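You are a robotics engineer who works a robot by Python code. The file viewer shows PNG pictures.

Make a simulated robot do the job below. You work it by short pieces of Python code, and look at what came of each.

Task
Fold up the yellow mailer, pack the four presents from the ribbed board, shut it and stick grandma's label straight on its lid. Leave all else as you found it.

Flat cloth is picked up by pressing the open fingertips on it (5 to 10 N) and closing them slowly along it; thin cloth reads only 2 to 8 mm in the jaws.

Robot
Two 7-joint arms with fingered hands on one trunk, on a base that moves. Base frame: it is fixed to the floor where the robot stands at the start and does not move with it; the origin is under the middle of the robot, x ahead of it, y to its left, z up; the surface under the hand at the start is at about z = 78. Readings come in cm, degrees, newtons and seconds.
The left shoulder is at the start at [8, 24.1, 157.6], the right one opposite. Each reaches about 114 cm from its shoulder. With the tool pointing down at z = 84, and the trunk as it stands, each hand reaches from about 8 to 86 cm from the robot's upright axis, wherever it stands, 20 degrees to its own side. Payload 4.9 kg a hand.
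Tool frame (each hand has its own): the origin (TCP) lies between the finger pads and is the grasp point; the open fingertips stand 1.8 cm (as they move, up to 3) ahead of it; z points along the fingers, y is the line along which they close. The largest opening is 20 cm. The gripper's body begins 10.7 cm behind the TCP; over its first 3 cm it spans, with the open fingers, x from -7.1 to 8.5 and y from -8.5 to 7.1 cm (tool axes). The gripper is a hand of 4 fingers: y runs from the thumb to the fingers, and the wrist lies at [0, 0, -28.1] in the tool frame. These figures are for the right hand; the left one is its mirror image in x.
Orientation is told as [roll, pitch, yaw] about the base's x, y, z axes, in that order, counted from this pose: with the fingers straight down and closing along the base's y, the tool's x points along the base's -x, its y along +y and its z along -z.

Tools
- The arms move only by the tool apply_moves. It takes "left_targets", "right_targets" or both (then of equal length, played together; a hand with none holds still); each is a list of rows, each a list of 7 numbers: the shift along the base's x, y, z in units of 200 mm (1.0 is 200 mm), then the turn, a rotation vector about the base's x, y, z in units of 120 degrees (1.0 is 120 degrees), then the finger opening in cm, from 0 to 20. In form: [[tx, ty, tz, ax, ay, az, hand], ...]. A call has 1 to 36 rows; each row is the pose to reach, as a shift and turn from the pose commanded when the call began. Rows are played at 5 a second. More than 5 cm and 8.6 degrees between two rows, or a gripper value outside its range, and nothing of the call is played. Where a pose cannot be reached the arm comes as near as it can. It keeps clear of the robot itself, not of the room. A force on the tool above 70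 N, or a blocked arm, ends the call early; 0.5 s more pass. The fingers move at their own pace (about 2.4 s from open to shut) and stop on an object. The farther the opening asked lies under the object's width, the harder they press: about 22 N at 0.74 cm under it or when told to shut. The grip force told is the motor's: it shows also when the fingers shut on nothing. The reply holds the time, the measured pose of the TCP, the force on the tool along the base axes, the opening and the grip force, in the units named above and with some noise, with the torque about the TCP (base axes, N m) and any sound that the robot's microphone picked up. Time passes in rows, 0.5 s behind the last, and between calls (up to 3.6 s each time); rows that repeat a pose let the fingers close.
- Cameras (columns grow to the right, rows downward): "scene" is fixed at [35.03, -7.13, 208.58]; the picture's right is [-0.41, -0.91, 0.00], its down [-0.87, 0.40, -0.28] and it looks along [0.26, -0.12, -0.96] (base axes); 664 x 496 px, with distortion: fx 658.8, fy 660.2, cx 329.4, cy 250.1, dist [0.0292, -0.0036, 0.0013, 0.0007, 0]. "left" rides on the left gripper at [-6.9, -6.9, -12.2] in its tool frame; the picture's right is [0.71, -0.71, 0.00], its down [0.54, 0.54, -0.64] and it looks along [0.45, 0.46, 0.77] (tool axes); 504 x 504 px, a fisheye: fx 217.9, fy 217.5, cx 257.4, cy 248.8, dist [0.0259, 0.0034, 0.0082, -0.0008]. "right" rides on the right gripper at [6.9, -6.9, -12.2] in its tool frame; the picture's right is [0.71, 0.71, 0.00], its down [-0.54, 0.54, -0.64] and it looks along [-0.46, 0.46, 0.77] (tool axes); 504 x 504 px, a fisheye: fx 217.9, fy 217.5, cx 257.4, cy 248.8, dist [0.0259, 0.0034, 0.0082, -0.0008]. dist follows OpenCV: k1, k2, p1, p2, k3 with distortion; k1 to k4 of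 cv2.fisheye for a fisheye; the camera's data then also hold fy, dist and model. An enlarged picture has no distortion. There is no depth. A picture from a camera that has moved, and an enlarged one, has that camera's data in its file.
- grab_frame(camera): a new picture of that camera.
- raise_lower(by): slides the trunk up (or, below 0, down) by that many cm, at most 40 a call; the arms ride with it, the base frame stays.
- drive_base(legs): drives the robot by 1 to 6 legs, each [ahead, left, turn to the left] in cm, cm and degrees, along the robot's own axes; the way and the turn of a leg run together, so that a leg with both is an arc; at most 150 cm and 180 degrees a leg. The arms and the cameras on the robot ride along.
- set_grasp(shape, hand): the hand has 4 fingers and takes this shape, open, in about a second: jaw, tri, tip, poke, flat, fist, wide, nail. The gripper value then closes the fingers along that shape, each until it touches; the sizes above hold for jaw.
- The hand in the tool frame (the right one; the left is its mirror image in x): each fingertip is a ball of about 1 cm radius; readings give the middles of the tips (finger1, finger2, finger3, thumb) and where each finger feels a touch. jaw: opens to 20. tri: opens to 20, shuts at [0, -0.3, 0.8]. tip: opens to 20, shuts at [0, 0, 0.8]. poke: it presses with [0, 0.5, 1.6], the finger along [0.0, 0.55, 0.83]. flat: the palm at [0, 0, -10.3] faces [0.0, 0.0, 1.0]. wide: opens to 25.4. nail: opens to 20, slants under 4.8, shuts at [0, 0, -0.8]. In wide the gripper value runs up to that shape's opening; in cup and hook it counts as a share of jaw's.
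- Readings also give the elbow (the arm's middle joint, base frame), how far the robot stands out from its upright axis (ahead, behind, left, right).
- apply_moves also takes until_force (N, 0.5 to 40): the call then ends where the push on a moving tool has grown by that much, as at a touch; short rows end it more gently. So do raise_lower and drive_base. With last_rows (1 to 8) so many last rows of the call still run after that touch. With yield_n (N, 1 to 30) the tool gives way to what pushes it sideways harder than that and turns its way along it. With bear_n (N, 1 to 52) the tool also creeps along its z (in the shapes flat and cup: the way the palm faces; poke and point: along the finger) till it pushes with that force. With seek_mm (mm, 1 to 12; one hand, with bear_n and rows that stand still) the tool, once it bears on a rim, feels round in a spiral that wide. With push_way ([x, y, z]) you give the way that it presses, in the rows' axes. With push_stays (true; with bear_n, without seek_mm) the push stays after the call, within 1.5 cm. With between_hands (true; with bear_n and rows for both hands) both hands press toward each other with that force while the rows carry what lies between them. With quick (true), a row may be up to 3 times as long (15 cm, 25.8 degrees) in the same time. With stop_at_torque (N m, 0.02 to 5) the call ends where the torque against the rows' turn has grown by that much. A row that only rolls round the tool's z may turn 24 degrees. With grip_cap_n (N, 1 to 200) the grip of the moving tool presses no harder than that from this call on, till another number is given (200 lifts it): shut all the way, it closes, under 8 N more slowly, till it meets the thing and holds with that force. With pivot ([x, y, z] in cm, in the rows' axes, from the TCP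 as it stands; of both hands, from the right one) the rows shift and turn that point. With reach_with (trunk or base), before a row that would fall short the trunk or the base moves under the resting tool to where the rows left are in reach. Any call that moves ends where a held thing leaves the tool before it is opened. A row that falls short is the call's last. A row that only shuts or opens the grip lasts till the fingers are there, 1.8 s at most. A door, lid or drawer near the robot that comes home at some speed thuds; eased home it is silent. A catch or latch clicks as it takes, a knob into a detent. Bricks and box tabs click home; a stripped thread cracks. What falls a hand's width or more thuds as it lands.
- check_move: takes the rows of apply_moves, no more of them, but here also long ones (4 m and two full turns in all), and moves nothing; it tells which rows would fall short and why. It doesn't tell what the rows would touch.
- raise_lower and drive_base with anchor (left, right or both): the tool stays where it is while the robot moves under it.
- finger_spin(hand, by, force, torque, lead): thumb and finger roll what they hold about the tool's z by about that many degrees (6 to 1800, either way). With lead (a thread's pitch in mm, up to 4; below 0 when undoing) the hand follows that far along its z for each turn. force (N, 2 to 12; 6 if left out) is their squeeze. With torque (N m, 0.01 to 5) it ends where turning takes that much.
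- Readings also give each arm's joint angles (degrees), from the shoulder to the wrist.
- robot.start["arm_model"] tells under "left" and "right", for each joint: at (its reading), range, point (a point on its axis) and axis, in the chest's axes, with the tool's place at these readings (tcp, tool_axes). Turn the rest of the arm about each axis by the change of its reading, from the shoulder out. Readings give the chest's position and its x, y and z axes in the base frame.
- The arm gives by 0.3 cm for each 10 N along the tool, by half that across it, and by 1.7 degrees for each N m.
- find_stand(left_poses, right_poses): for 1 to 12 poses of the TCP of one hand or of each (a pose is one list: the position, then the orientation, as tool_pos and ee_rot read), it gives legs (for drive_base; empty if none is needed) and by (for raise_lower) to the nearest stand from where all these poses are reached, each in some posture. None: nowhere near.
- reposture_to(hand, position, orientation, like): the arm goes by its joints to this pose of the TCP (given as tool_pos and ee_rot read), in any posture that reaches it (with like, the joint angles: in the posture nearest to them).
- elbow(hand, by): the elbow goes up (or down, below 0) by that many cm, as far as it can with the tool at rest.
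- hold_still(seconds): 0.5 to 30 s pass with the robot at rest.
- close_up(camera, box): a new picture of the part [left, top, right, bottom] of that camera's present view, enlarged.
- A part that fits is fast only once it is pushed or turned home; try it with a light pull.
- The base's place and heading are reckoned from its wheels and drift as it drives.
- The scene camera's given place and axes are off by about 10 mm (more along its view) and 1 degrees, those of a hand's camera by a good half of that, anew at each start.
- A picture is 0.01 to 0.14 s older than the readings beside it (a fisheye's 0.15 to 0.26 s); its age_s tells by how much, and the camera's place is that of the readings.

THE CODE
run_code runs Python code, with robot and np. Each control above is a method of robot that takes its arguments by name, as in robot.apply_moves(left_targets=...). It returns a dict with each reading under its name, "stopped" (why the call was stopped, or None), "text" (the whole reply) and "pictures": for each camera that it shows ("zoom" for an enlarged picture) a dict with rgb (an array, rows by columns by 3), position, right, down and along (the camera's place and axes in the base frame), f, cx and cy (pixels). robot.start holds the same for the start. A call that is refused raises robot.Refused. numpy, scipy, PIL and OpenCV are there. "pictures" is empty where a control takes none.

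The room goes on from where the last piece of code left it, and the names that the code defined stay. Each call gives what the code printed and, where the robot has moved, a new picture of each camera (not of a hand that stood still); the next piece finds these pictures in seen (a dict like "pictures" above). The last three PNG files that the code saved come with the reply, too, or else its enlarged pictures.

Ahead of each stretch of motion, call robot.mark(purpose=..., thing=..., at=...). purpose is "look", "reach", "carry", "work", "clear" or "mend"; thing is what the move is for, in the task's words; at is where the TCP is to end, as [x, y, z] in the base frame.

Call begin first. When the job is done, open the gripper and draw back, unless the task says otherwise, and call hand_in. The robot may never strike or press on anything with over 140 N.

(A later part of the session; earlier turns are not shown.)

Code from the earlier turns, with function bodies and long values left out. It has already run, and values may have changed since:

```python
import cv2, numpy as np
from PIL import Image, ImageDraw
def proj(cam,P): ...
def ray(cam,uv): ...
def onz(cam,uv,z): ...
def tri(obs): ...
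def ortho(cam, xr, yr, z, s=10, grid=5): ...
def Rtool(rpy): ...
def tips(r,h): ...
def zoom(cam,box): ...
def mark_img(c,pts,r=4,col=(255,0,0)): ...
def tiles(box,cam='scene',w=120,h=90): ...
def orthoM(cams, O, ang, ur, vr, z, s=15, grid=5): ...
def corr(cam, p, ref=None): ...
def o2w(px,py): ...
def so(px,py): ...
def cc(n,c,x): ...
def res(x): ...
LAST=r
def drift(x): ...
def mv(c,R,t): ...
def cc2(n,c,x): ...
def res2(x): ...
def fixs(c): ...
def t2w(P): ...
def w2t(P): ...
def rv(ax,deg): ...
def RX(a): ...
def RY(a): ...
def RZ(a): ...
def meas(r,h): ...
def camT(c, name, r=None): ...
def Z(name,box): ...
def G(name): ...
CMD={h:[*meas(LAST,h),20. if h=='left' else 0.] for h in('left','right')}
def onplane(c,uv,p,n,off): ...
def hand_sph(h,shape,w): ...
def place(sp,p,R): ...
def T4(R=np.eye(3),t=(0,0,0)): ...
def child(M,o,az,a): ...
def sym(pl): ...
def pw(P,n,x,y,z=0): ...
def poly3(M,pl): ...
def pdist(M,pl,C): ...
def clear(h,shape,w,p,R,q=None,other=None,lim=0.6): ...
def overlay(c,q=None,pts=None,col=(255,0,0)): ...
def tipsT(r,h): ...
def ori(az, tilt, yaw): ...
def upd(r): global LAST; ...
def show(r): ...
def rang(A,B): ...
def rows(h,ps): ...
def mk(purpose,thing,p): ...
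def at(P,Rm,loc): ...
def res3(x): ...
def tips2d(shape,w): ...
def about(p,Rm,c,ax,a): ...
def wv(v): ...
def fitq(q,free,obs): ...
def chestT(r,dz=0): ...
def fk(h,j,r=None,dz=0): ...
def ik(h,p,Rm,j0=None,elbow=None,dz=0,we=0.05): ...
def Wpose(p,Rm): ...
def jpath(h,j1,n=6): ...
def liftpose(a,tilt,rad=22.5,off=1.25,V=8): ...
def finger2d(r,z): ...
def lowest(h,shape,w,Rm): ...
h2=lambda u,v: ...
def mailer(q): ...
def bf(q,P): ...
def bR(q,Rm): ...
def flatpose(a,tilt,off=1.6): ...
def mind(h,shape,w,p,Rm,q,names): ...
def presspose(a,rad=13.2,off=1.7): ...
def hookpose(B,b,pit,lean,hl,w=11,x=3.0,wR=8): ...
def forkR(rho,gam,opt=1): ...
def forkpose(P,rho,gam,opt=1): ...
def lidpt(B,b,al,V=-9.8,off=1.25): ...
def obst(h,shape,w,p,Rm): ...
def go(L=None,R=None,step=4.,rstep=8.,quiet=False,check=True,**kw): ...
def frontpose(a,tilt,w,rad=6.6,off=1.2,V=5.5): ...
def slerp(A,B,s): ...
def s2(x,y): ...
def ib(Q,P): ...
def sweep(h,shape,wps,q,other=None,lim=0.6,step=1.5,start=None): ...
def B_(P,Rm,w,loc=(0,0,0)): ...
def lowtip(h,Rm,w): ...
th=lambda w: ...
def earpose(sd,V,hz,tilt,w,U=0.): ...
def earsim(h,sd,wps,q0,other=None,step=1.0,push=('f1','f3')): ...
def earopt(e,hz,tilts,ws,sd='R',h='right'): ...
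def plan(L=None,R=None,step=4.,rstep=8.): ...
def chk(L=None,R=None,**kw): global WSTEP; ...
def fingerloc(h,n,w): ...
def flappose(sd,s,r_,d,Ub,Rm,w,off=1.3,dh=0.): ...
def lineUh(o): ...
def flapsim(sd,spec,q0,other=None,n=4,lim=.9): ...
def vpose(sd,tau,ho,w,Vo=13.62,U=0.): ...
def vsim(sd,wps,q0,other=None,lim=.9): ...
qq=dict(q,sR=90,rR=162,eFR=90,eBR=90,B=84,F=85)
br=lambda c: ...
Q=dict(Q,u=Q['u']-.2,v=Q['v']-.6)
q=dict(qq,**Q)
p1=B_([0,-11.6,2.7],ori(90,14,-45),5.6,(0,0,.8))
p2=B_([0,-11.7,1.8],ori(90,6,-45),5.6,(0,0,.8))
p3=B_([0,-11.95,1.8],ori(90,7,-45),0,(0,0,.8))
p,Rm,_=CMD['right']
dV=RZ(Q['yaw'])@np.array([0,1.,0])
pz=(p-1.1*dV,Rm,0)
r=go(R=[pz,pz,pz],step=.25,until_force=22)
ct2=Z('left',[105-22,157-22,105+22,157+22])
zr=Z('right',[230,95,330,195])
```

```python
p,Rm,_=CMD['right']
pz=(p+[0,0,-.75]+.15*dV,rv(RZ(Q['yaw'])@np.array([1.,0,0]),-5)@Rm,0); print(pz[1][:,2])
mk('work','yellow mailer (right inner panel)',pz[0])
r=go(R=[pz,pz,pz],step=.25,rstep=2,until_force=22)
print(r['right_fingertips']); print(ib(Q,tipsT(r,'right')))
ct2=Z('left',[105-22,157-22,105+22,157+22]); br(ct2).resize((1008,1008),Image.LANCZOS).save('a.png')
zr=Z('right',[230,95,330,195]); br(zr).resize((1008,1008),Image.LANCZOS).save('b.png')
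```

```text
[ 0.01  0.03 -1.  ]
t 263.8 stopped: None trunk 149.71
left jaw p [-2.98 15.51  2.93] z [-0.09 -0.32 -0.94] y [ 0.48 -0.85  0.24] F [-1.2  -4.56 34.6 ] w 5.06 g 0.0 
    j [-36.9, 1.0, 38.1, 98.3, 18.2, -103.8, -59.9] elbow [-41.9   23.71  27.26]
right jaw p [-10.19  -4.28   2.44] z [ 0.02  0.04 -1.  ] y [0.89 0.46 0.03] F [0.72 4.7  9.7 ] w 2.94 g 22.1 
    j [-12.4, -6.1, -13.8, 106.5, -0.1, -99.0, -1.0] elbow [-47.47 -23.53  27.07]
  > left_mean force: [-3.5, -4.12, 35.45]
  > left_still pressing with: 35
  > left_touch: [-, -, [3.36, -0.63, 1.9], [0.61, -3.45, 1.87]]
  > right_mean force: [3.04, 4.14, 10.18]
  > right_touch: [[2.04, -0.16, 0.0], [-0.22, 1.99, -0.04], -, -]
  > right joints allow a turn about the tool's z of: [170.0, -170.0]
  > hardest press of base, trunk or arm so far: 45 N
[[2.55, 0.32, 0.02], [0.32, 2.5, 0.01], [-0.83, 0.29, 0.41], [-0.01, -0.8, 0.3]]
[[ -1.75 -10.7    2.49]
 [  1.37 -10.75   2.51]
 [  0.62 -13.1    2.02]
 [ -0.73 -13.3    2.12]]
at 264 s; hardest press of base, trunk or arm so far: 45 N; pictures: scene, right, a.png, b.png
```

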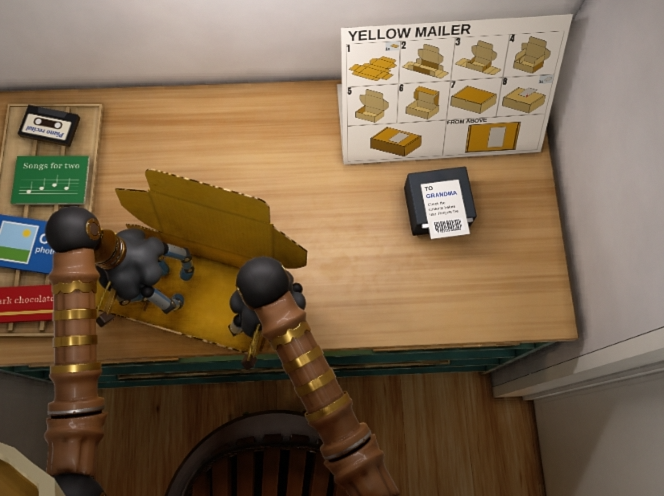

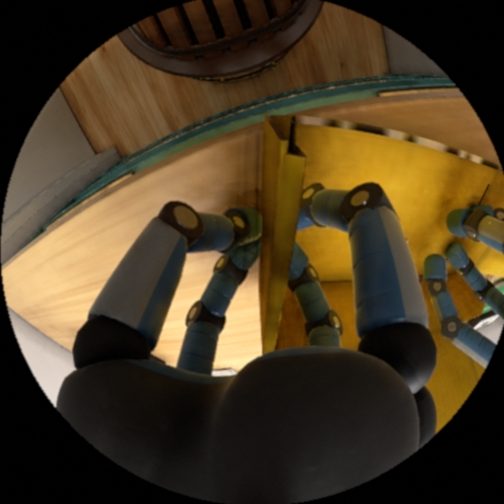

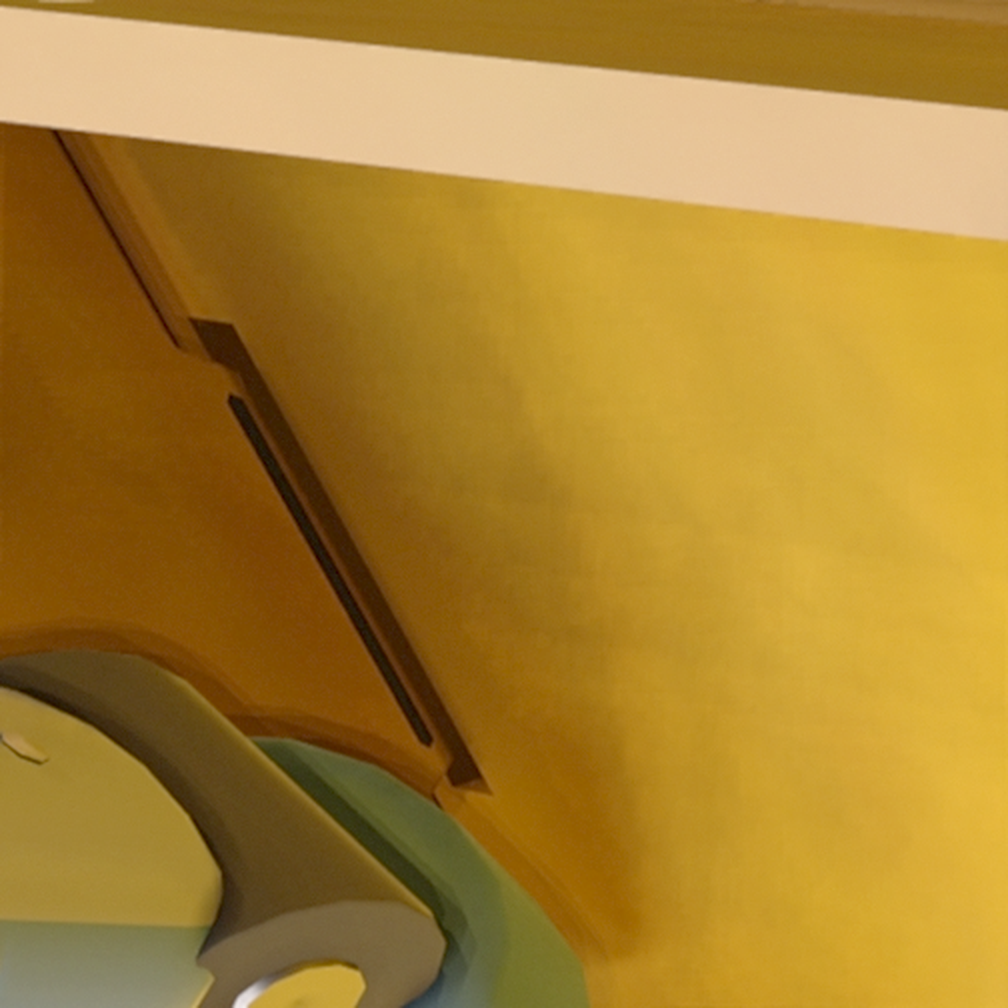

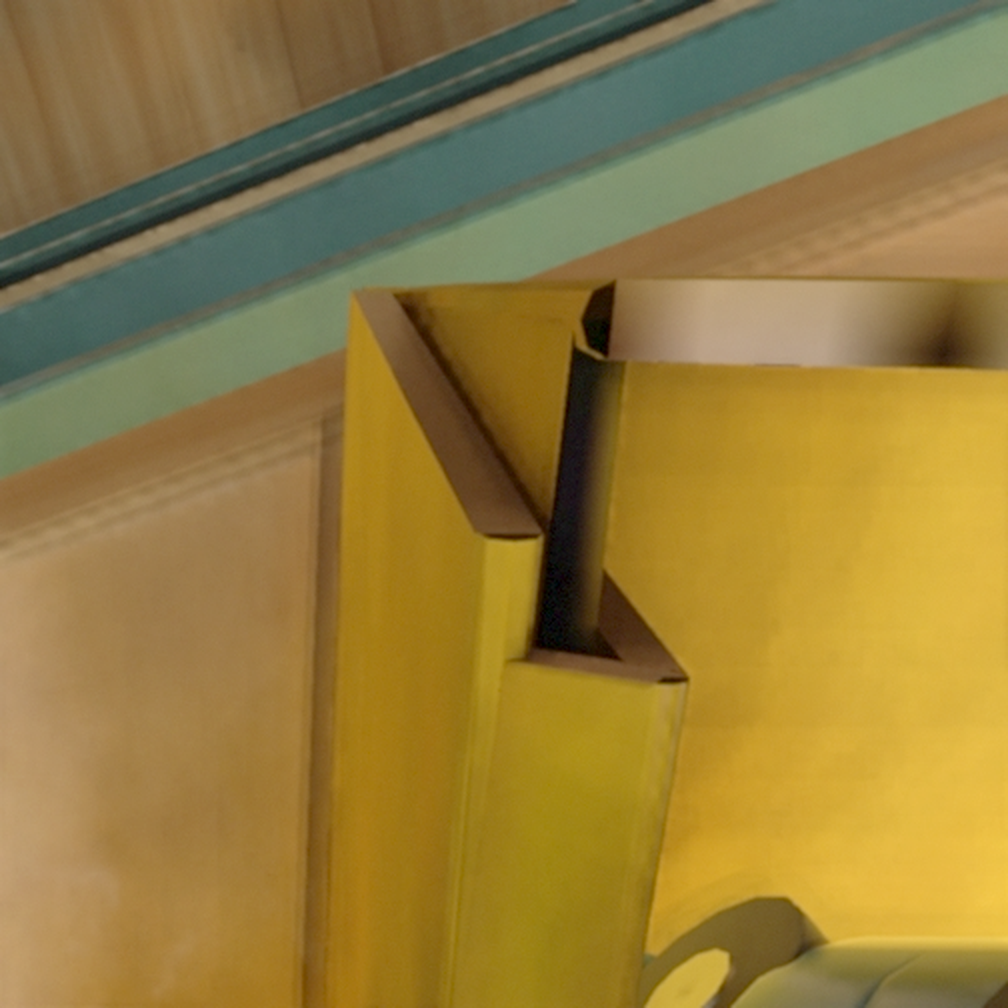

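```python
cf=G('left'); qq=dict(q,rR=180); P=mailer(qq)
u,v=proj(cf,pw(P,'tR',.3,-7.6)); print(u,v)
c1=Z('left',[max(u-20,0),v-20,max(u-20,0)+40,v+20]); br(c1).resize((1008,1008),Image.LANCZOS).save('a.png'); overlay(c1,qq).resize((1008,1008),Image.LANCZOS).save('b.png')
overlay(zr,qq).resize((1008,1008),Image.LANCZOS).save('c.png')
```

```text
15.446299225994437 160.62295898721763
at 264 s; hardest press of base, trunk or arm so far: 45 N; pictures: a.png, b.png, c.png
```

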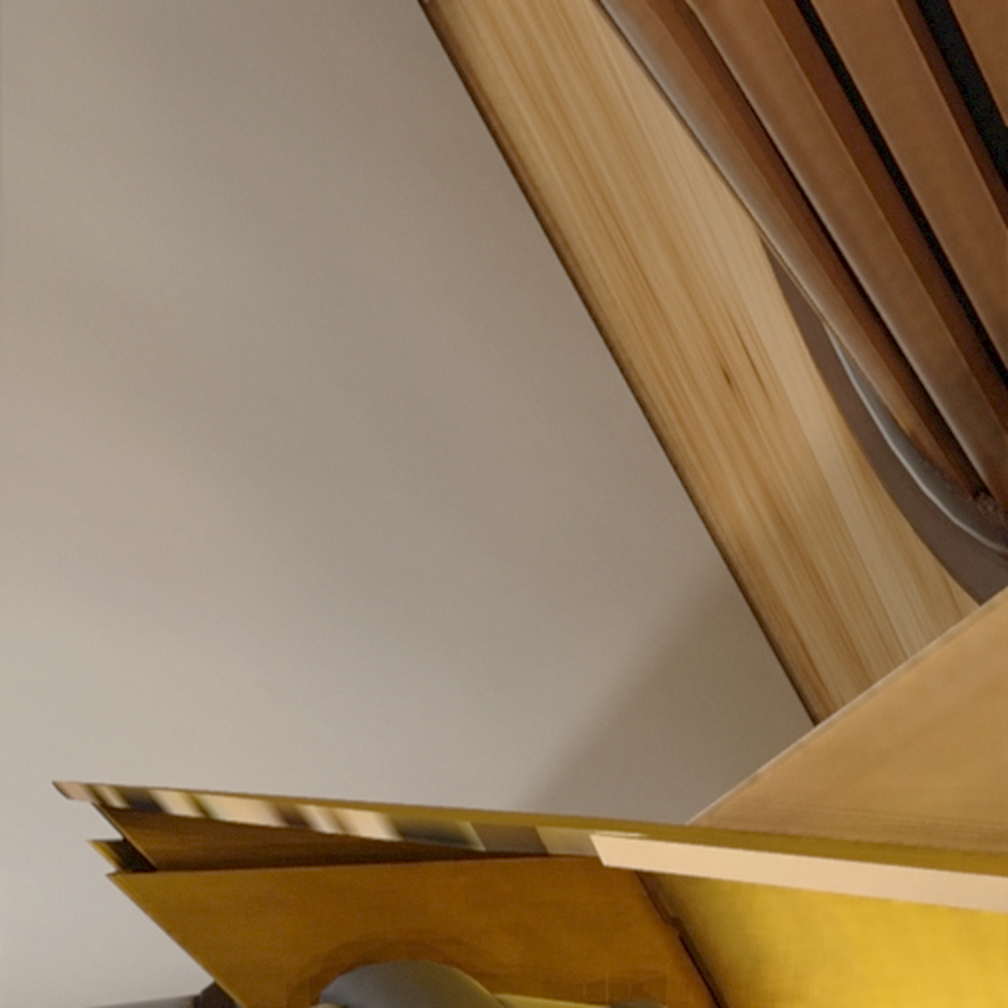

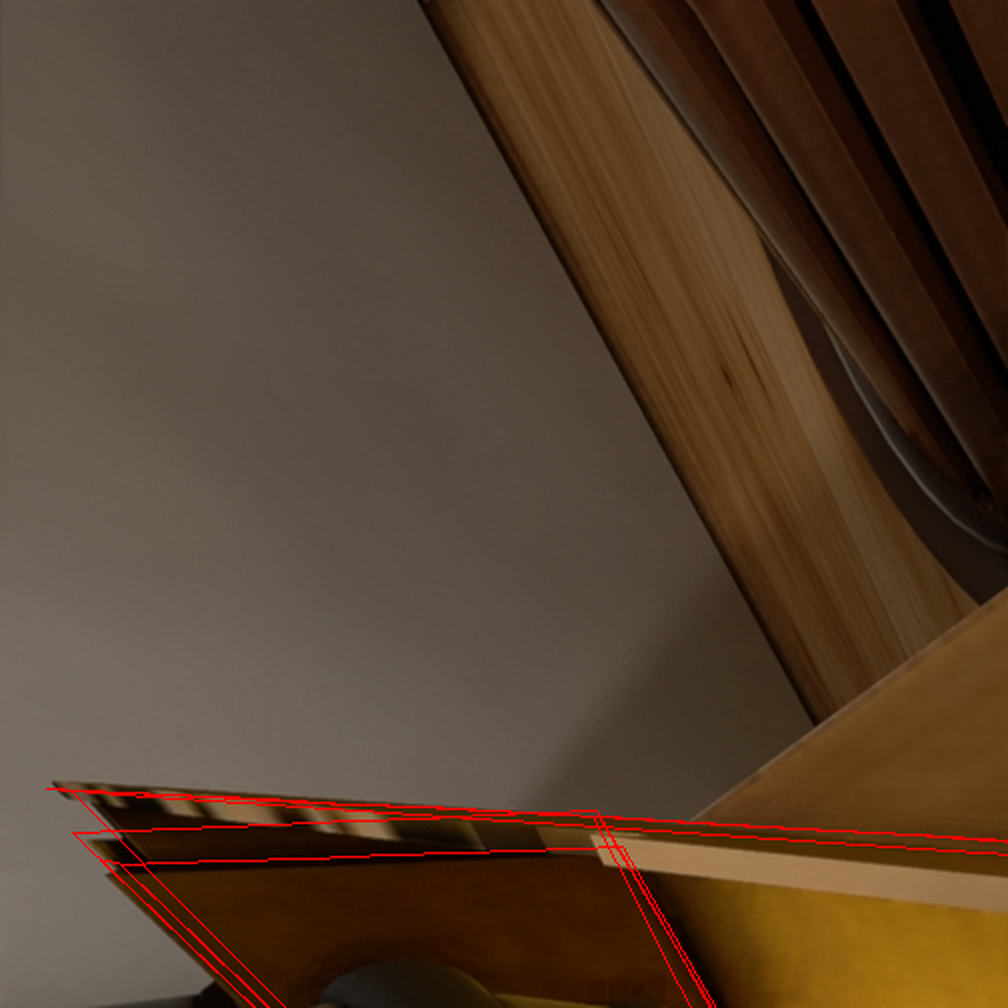

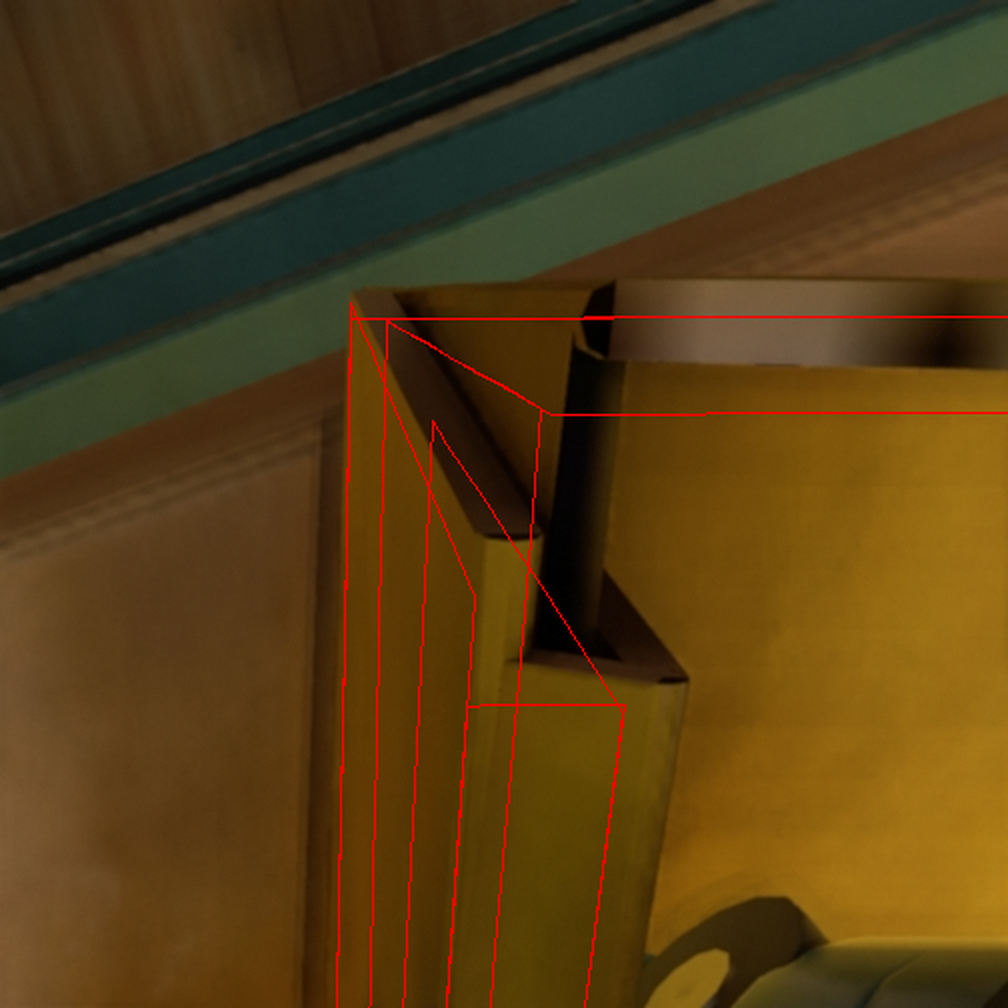

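```python
p,Rm,_=CMD['right']; dU=RZ(Q['yaw'])@np.array([1.,0,0])
pz=(p+[0,0,-.75]-.1*dV,rv(dU,-9)@Rm,0); print(pz[1][:,2])
pL,RL_=meas(LAST,'left'); othL=('left','jaw',5,pL,RL_); print(clear('right','jaw',3,pz[0],pz[1],None,othL,2))
mk('work','yellow mailer (right inner panel)',pz[0])
r=go(R=[pz,pz,pz],step=.2,rstep=2,until_force=22)
print(r['right_fingertips']); print(ib(Q,tipsT(r,'right')))
ct2=Z('left',[105-22,157-22,105+22,157+22]); br(ct2).resize((1008,1008),Image.LANCZOS).save('a.png')
zr=Z('right',[230,95,330,195]); br(zr).resize((1008,1008),Image.LANCZOS).save('b.png')
```

```text
[-0.03 -0.11 -0.99]
['table/f1tip -0.6']
t 265.6 stopped: None trunk 149.71
left jaw p [-2.92 15.62  3.1 ] z [-0.08 -0.32 -0.95] y [ 0.48 -0.85  0.24] F [-1.2  -4.56 34.1 ] w 5.01 g 0.0 
    j [-36.8, 1.0, 38.1, 98.3, 18.2, -103.8, -59.9] elbow [-42.07  23.12  27.14]
right jaw p [-9.97 -4.4   1.82] z [-0.02 -0.11 -0.99] y [ 0.89  0.45 -0.07] F [ 2.23  6.05 13.4 ] w 2.94 g 22.1 
    j [-14.7, -2.3, -16.2, 101.8, -5.4, -103.8, 2.7] elbow [-44.88 -22.83  27.11]
  > left_mean force: [-2.51, -3.01, 35.22]
  > left_still pressing with: 35
  > left_touch: [-, -, [3.29, -0.64, 1.86], [0.56, -3.47, 1.83]]
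  > right_mean force: [3.97, 5.17, 13.76]
  > right_touch: [[2.01, -0.1, 0.75], [0.04, 1.93, 0.72], -, -]
  > right joints allow a turn about the tool's z of: [170.0, -170.0]
  > hardest press of base, trunk or arm so far: 45 N
[[2.48, 0.39, -0.04], [0.52, 2.41, -0.08], [-0.83, 0.29, 0.41], [-0.01, -0.8, 0.3]]
[[ -1.4  -10.76   1.62]
 [  1.41 -10.72   1.69]
 [  0.87 -13.21   1.47]
 [ -0.49 -13.38   1.58]]
at 266 s; hardest press of base, trunk or arm so far: 45 N; pictures: scene, right, a.png, b.png
```

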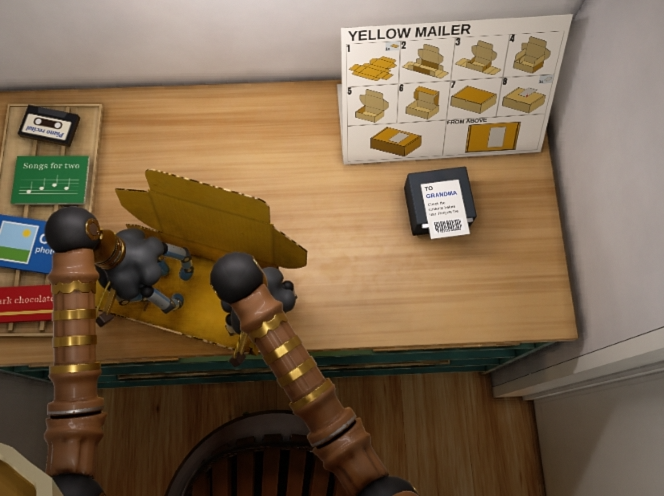

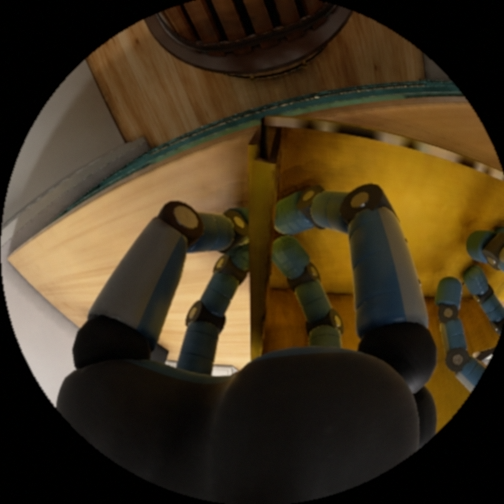

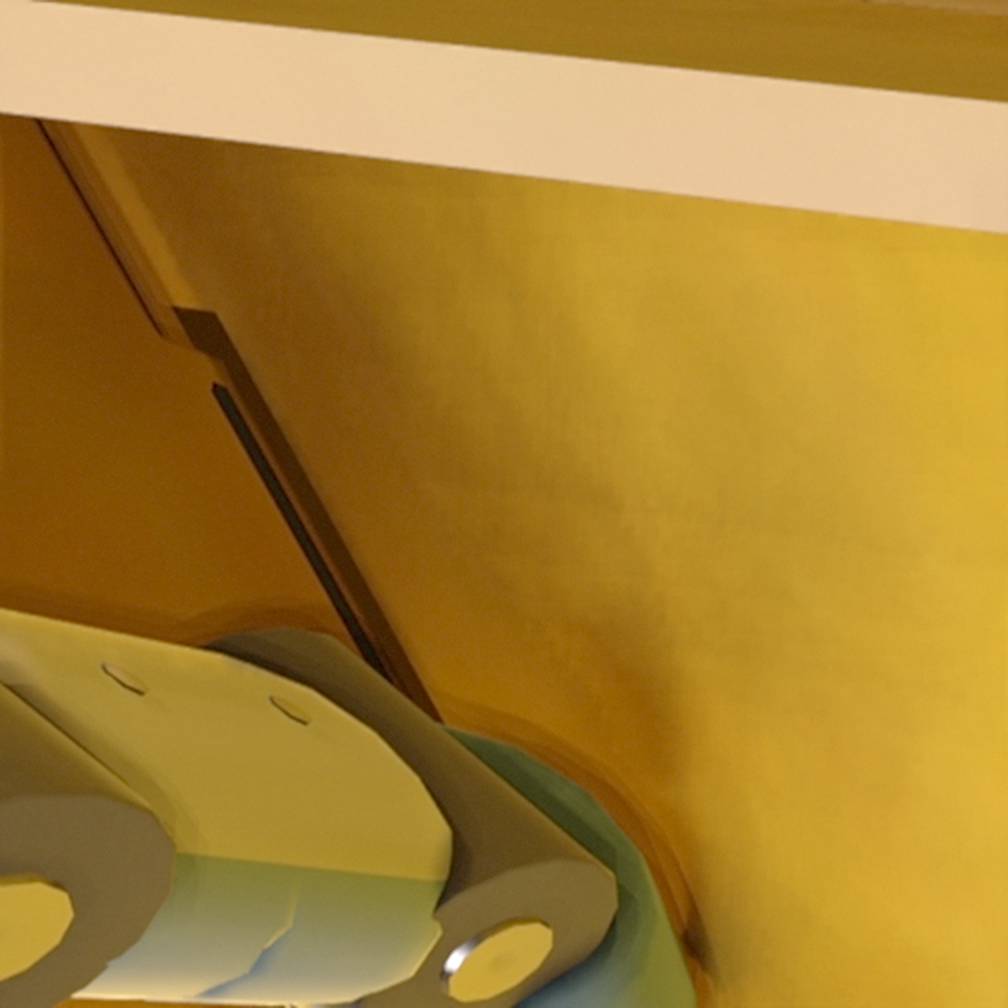

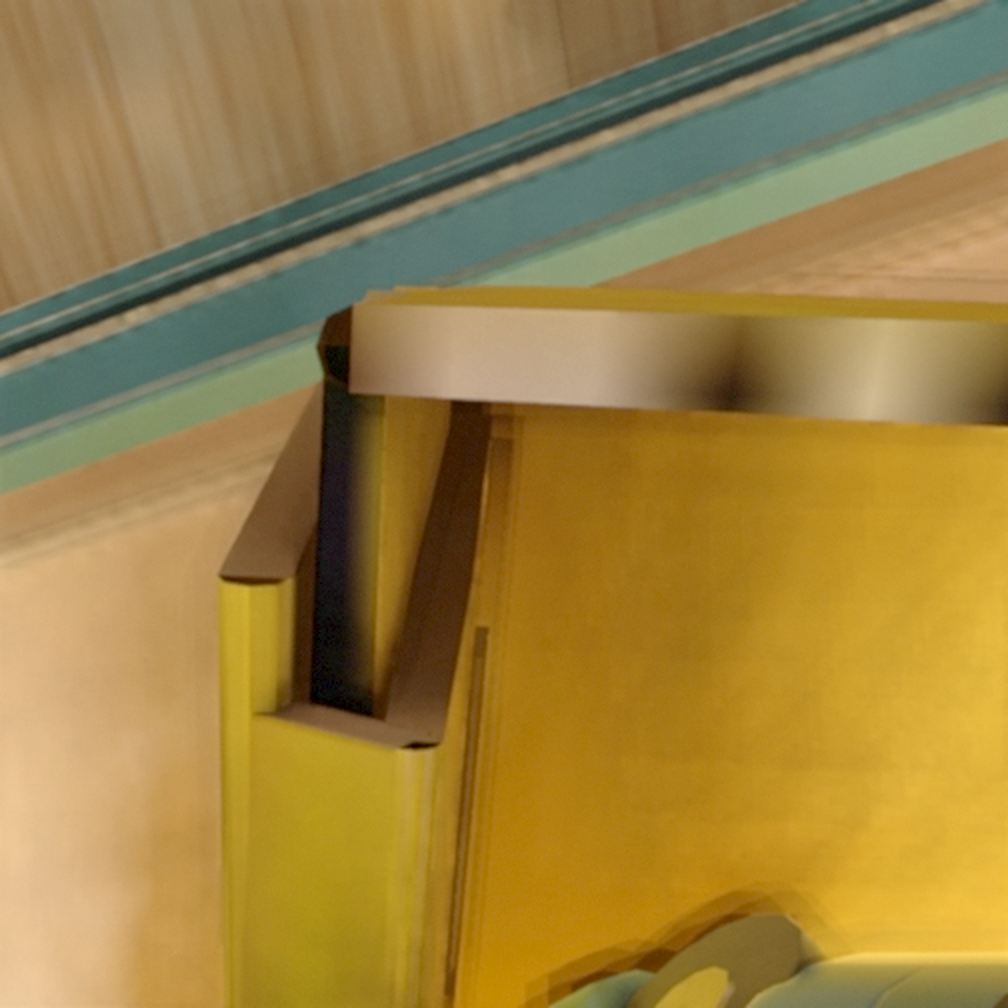

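```python
WSTEP=100
pz=B_([0,-12.0,2.2],ori(90,0,-45),5.0,(0,0,.8))
p,Rm,_=CMD['right']
mk('clear','yellow mailer (right inner panel)',pz[0])
r=go(R=[(p+[0,0,.3],Rm,5.0),(p+[0,0,.4],Rm,5.0),pz,pz],rstep=4)
WSTEP=1.0
print(r['right_fingertips']); print(ib(Q,tipsT(r,'right')))
ct2=Z('left',[105-22,157-22,105+22,157+22]); br(ct2).resize((1008,1008),Image.LANCZOS).save('a.png')
zr=Z('right',[230,95,330,195]); br(zr).resize((1008,1008),Image.LANCZOS).save('b.png')
```

```text
t 267.8 stopped: None trunk 149.84
left jaw p [-2.96 15.66  3.05] z [-0.09 -0.31 -0.95] y [ 0.47 -0.85  0.23] F [ 0.22 -1.1  33.6 ] w 5.02 g 0.0 
    j [-36.8, 1.3, 38.2, 98.0, 17.7, -104.4, -60.3] elbow [-41.82  23.04  27.09]
right jaw p [-10.08  -3.76   2.82] z [-0.02 -0.01 -1.  ] y [ 0.88  0.47 -0.02] F [-0.79  1.73 -0.1 ] w 5.75 g 0.0 
    j [-13.5, -3.7, -15.0, 104.9, -1.3, -102.5, 0.6] elbow [-45.84 -23.07  27.  ]
  > left_still pressing with: 35
  > left_touch: [-, -, [3.26, -0.48, 1.97], [0.56, -3.42, 1.77]]
  > right_touch: [[4.21, -0.55, 1.11], -, -, -]
  > right joints allow a turn about the tool's z of: [170.0, -170.0]
  > hardest press of base, trunk or arm so far: 45 N
[[4.76, 0.02, 0.83], [-0.01, 4.81, 0.88], [-3.54, 0.02, 0.83], [0.01, -3.46, 0.94]]
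[[ -3.62  -8.88   1.98]
 [  3.14  -8.8    1.84]
 [  2.3  -14.69   2.  ]
 [ -2.67 -14.69   1.96]]
at 268 s; hardest press of base, trunk or arm so far: 45 N; pictures: scene, right, a.png, b.png
```

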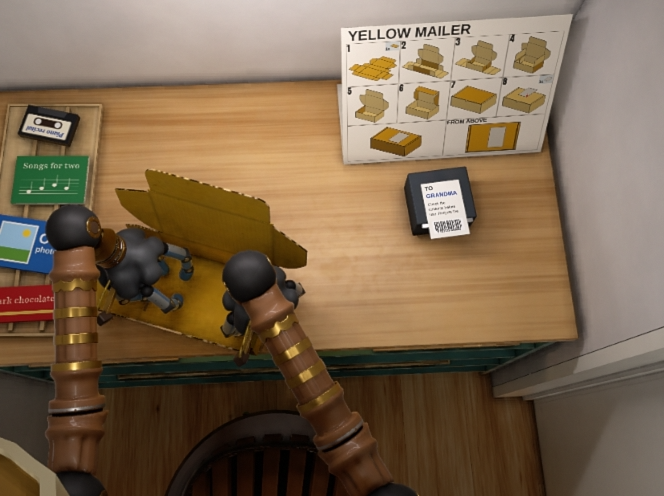

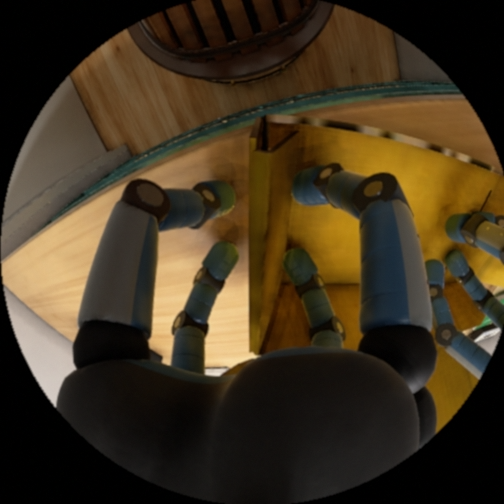

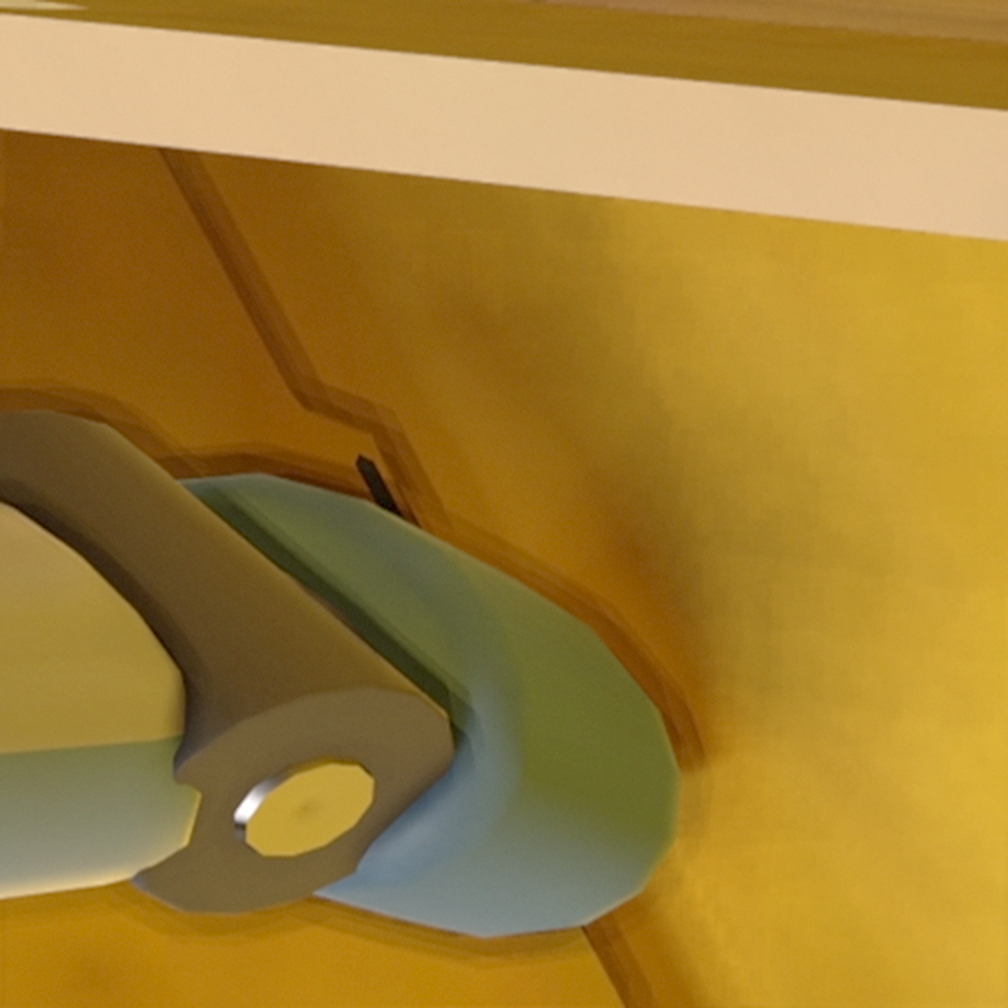

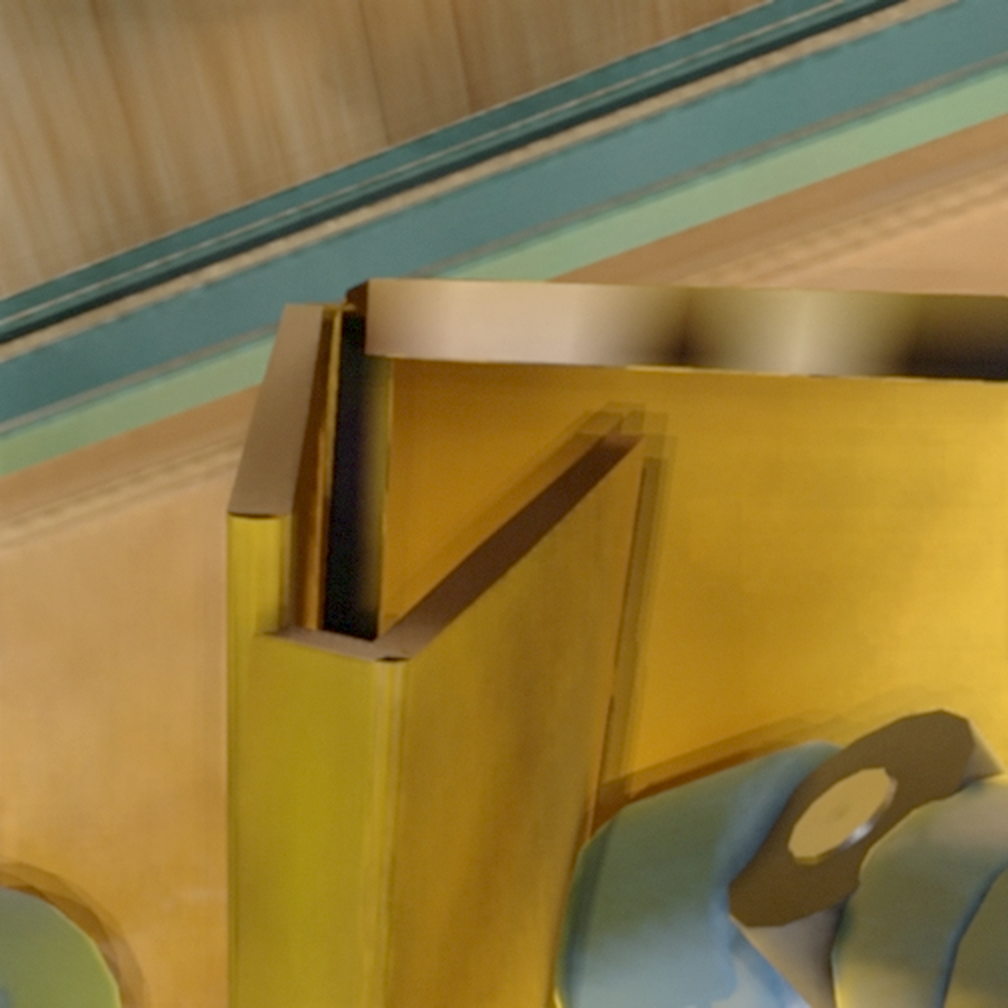

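```python
def hdist(h1,w1,p1,R1,h2_,w2,p2,R2):
    a,na=hand_sph(h1,'jaw',w1); b,nb=hand_sph(h2_,'jaw',w2); A,ra=place(a,p1,R1); Bq,rb=place(b,p2,R2)
    D=np.linalg.norm(A[:,None]-Bq[None],axis=2)-ra[:,None]-rb[None]; i,j=np.unravel_index(D.argmin(),D.shape); return D[i,j],na[i],nb[j]
qq=dict(q,rR=180,F=87,B=84); Pm=mailer(qq)
def boxd(h,w,p,Rm,names):
    sp,nm=hand_sph(h,'jaw',w); C,r=place(sp,p,Rm); return min((pdist(*Pm[n],C)-r).min() for n in names)
def toppose(h,sd,Ut,Rm,w,ht=9.6,V=11.85):
    sp,nm=hand_sph(h,'jaw',w); T=sp[[i for i,n in enumerate(nm) if n.endswith('tip')],:3]; z=(T@Rm.T)[:,2]; loc=T[z<z.min()+.15].mean(0)
    return B_([Ut,V if sd=='L' else -V,ht],Rm,w,loc)
res=[]
for Uc,tau,tu in[(0,12,0),(-3,12,0),(-3,18,10),(-3,12,20),(2.5,18,0),(-3,20,0)]:
    Rr=rv([0,-1,0],tu)@ori(90,tau,-45); pr=B_([Uc,-12.3,2.3],Rr,2,(0,0,.8)); best=[]
    for Ut in(-6.5,-5,4,5.5,6.5):
        for az in(-130,-110,-90,-70,-50,-30):
            for tl in(25,35,45,55):
                for ro in(-135,-90):
                    pl_=toppose('left','R',Ut,ori(az,tl,ro+(az+90)),0)
                    d=hdist('left',0,pl_[0],pl_[1],'right',2,pr[0],pr[1])
                    if d[0]>0.3: best.append((round(min(d[0],boxd('left',0,pl_[0],pl_[1],['lid','wR','tuck','F','B'])),1),Ut,az,tl,ro,round(d[0],1),d[1],d[2]))
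    best.sort(reverse=True); print((Uc,tau,tu),'rightbox',round(boxd('right',2,pr[0],pr[1],['F','B','lid','wR','tR']),1),[tuple(float(x) if not isinstance(x,str) else x for x in b) for b in best[:3]])
```

```text
(0, 12, 0) rightbox 0.6 []
(-3, 12, 0) rightbox -0.0 [(-2.3, 5.5, -130.0, 55.0, -135.0, 0.5, 'f12', 'f20'), (-2.4, 6.5, -130.0, 55.0, -90.0, 1.5, 'th2', 'f20'), (-2.5, 5.5, -130.0, 55.0, -90.0, 0.5, 'th2', 'f20')]
(-3, 18, 10) rightbox -1.1 [(0.0, 6.5, -70.0, 45.0, -135.0, 0.3, 'th1', 'f21'), (-0.4, 6.5, -70.0, 35.0, -135.0, 0.6, 'th1', 'f20'), (-0.5, 5.5, -90.0, 35.0, -135.0, 0.4, 'f11', 'palm')]
(-3, 12, 20) rightbox -1.4 [(0.8, 4.0, -90.0, 25.0, -135.0, 0.8, 'f11', 'palm'), (0.6, 4.0, -90.0, 35.0, -135.0, 0.6, 'th1', 'f21'), (0.5, 5.5, -70.0, 35.0, -135.0, 0.5, 'th1', 'f20')]
(2.5, 18, 0) rightbox -0.1 [(0.6, -6.5, -30.0, 45.0, -90.0, 1.3, 'f11', 'palm'), (0.6, -6.5, -50.0, 55.0, -135.0, 1.0, 'f22', 'f10'), (0.6, -6.5, -50.0, 45.0, -90.0, 0.8, 'f22', 'f10')]
(-3, 20, 0) rightbox -0.2 [(-2.0, 6.5, -90.0, 55.0, -135.0, 0.6, 'f11', 'f20'), (-2.3, 5.5, -130.0, 55.0, -135.0, 0.6, 'f12', 'f20'), (-2.4, 6.5, -130.0, 55.0, -90.0, 1.6, 'th2', 'f20')]
at 268 s; hardest press of base, trunk or arm so far: 45 N; pictures: none, as the robot has not moved
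```

```python
wc=[vpose('R',3,5.2,5.5,Vo=14.3),vpose('R',25,6.6,5.5,Vo=14.3),vpose('R',55,6.6,4.5,Vo=14.3),vpose('R',62,6.6,3.5,Vo=14.1)]
sweep('right','jaw',wc,dict(q,rR=145,F=87,B=84),othL,lim=.8); chk(R=wc); print(ik('right',*wc[-1][:2]))
mk('reach','yellow mailer (top of the right wall)',wc[-1][0])
r=go(R=wc,step=1.3)
print(ib(Q,tipsT(r,'right')))
cr=G('right'); qq=dict(q,rR=140,F=87,B=84); overlay(cr,qq).resize((1008,1008),Image.LANCZOS).save('b.png')
z1=Z('scene',[190,230,350,350]); overlay(z1,qq).resize((1328,996),Image.LANCZOS).save('a.png')
cl=Z('left',[60,130,200,270]); overlay(cl,qq).resize((1008,1008),Image.LANCZOS).save('c.png')
```

```text
0 [-9.7 -3.3  6.1] 5.5 ['iR/f12 -1.0']
1 [-9.9 -3.9  8.4] 5.5 ['iR/f1tip -0.1']
2 [-10.3  -5.2   8.9] 4.5 []
3 [-10.4  -5.4   8.7] 3.5 ['sR/f3tip 0.7']
every row is in reach
(array([  9.52, -20.03,  -0.11, 106.44,  62.13, -81.07, -44.12]), np.float64(0.0002670360048346633), array([-58.33, -22.37,  28.46]))
t 270.9 stopped: None trunk 149.69
left jaw p [-2.92 15.61  3.12] z [-0.09 -0.31 -0.95] y [ 0.47 -0.85  0.23] F [ 1.56 -0.67 35.1 ] w 4.94 g 0.1 
    j [-36.8, 1.3, 38.2, 98.1, 17.7, -104.3, -60.2] elbow [-41.82  23.04  27.09]
right jaw p [-10.25  -5.66   8.79] z [ 0.27  0.85 -0.46] y [0.77 0.09 0.63] F [-0.24 -0.74 -0.5 ] w 3.58 g 0.0 
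    j [3.0, -20.5, 4.3, 106.8, 64.2, -78.8, -43.4] elbow [-58.37 -24.01  28.54]
  > left_still pressing with: 35
  > left_touch: [-, -, [3.23, -0.54, 1.87], [0.59, -3.47, 1.95]]
  > right joints allow a turn about the tool's z of: [120.0, -130.0]
  > hardest press of base, trunk or arm so far: 45 N
[[ -1.36 -12.82  10.  ]
 [  1.8  -12.8    9.91]
 [  1.8  -14.3    7.07]
 [ -1.63 -14.31   6.98]]
at 271 s; hardest press of base, trunk or arm so far: 45 N; pictures: scene, right, b.png, a.png, c.png
```

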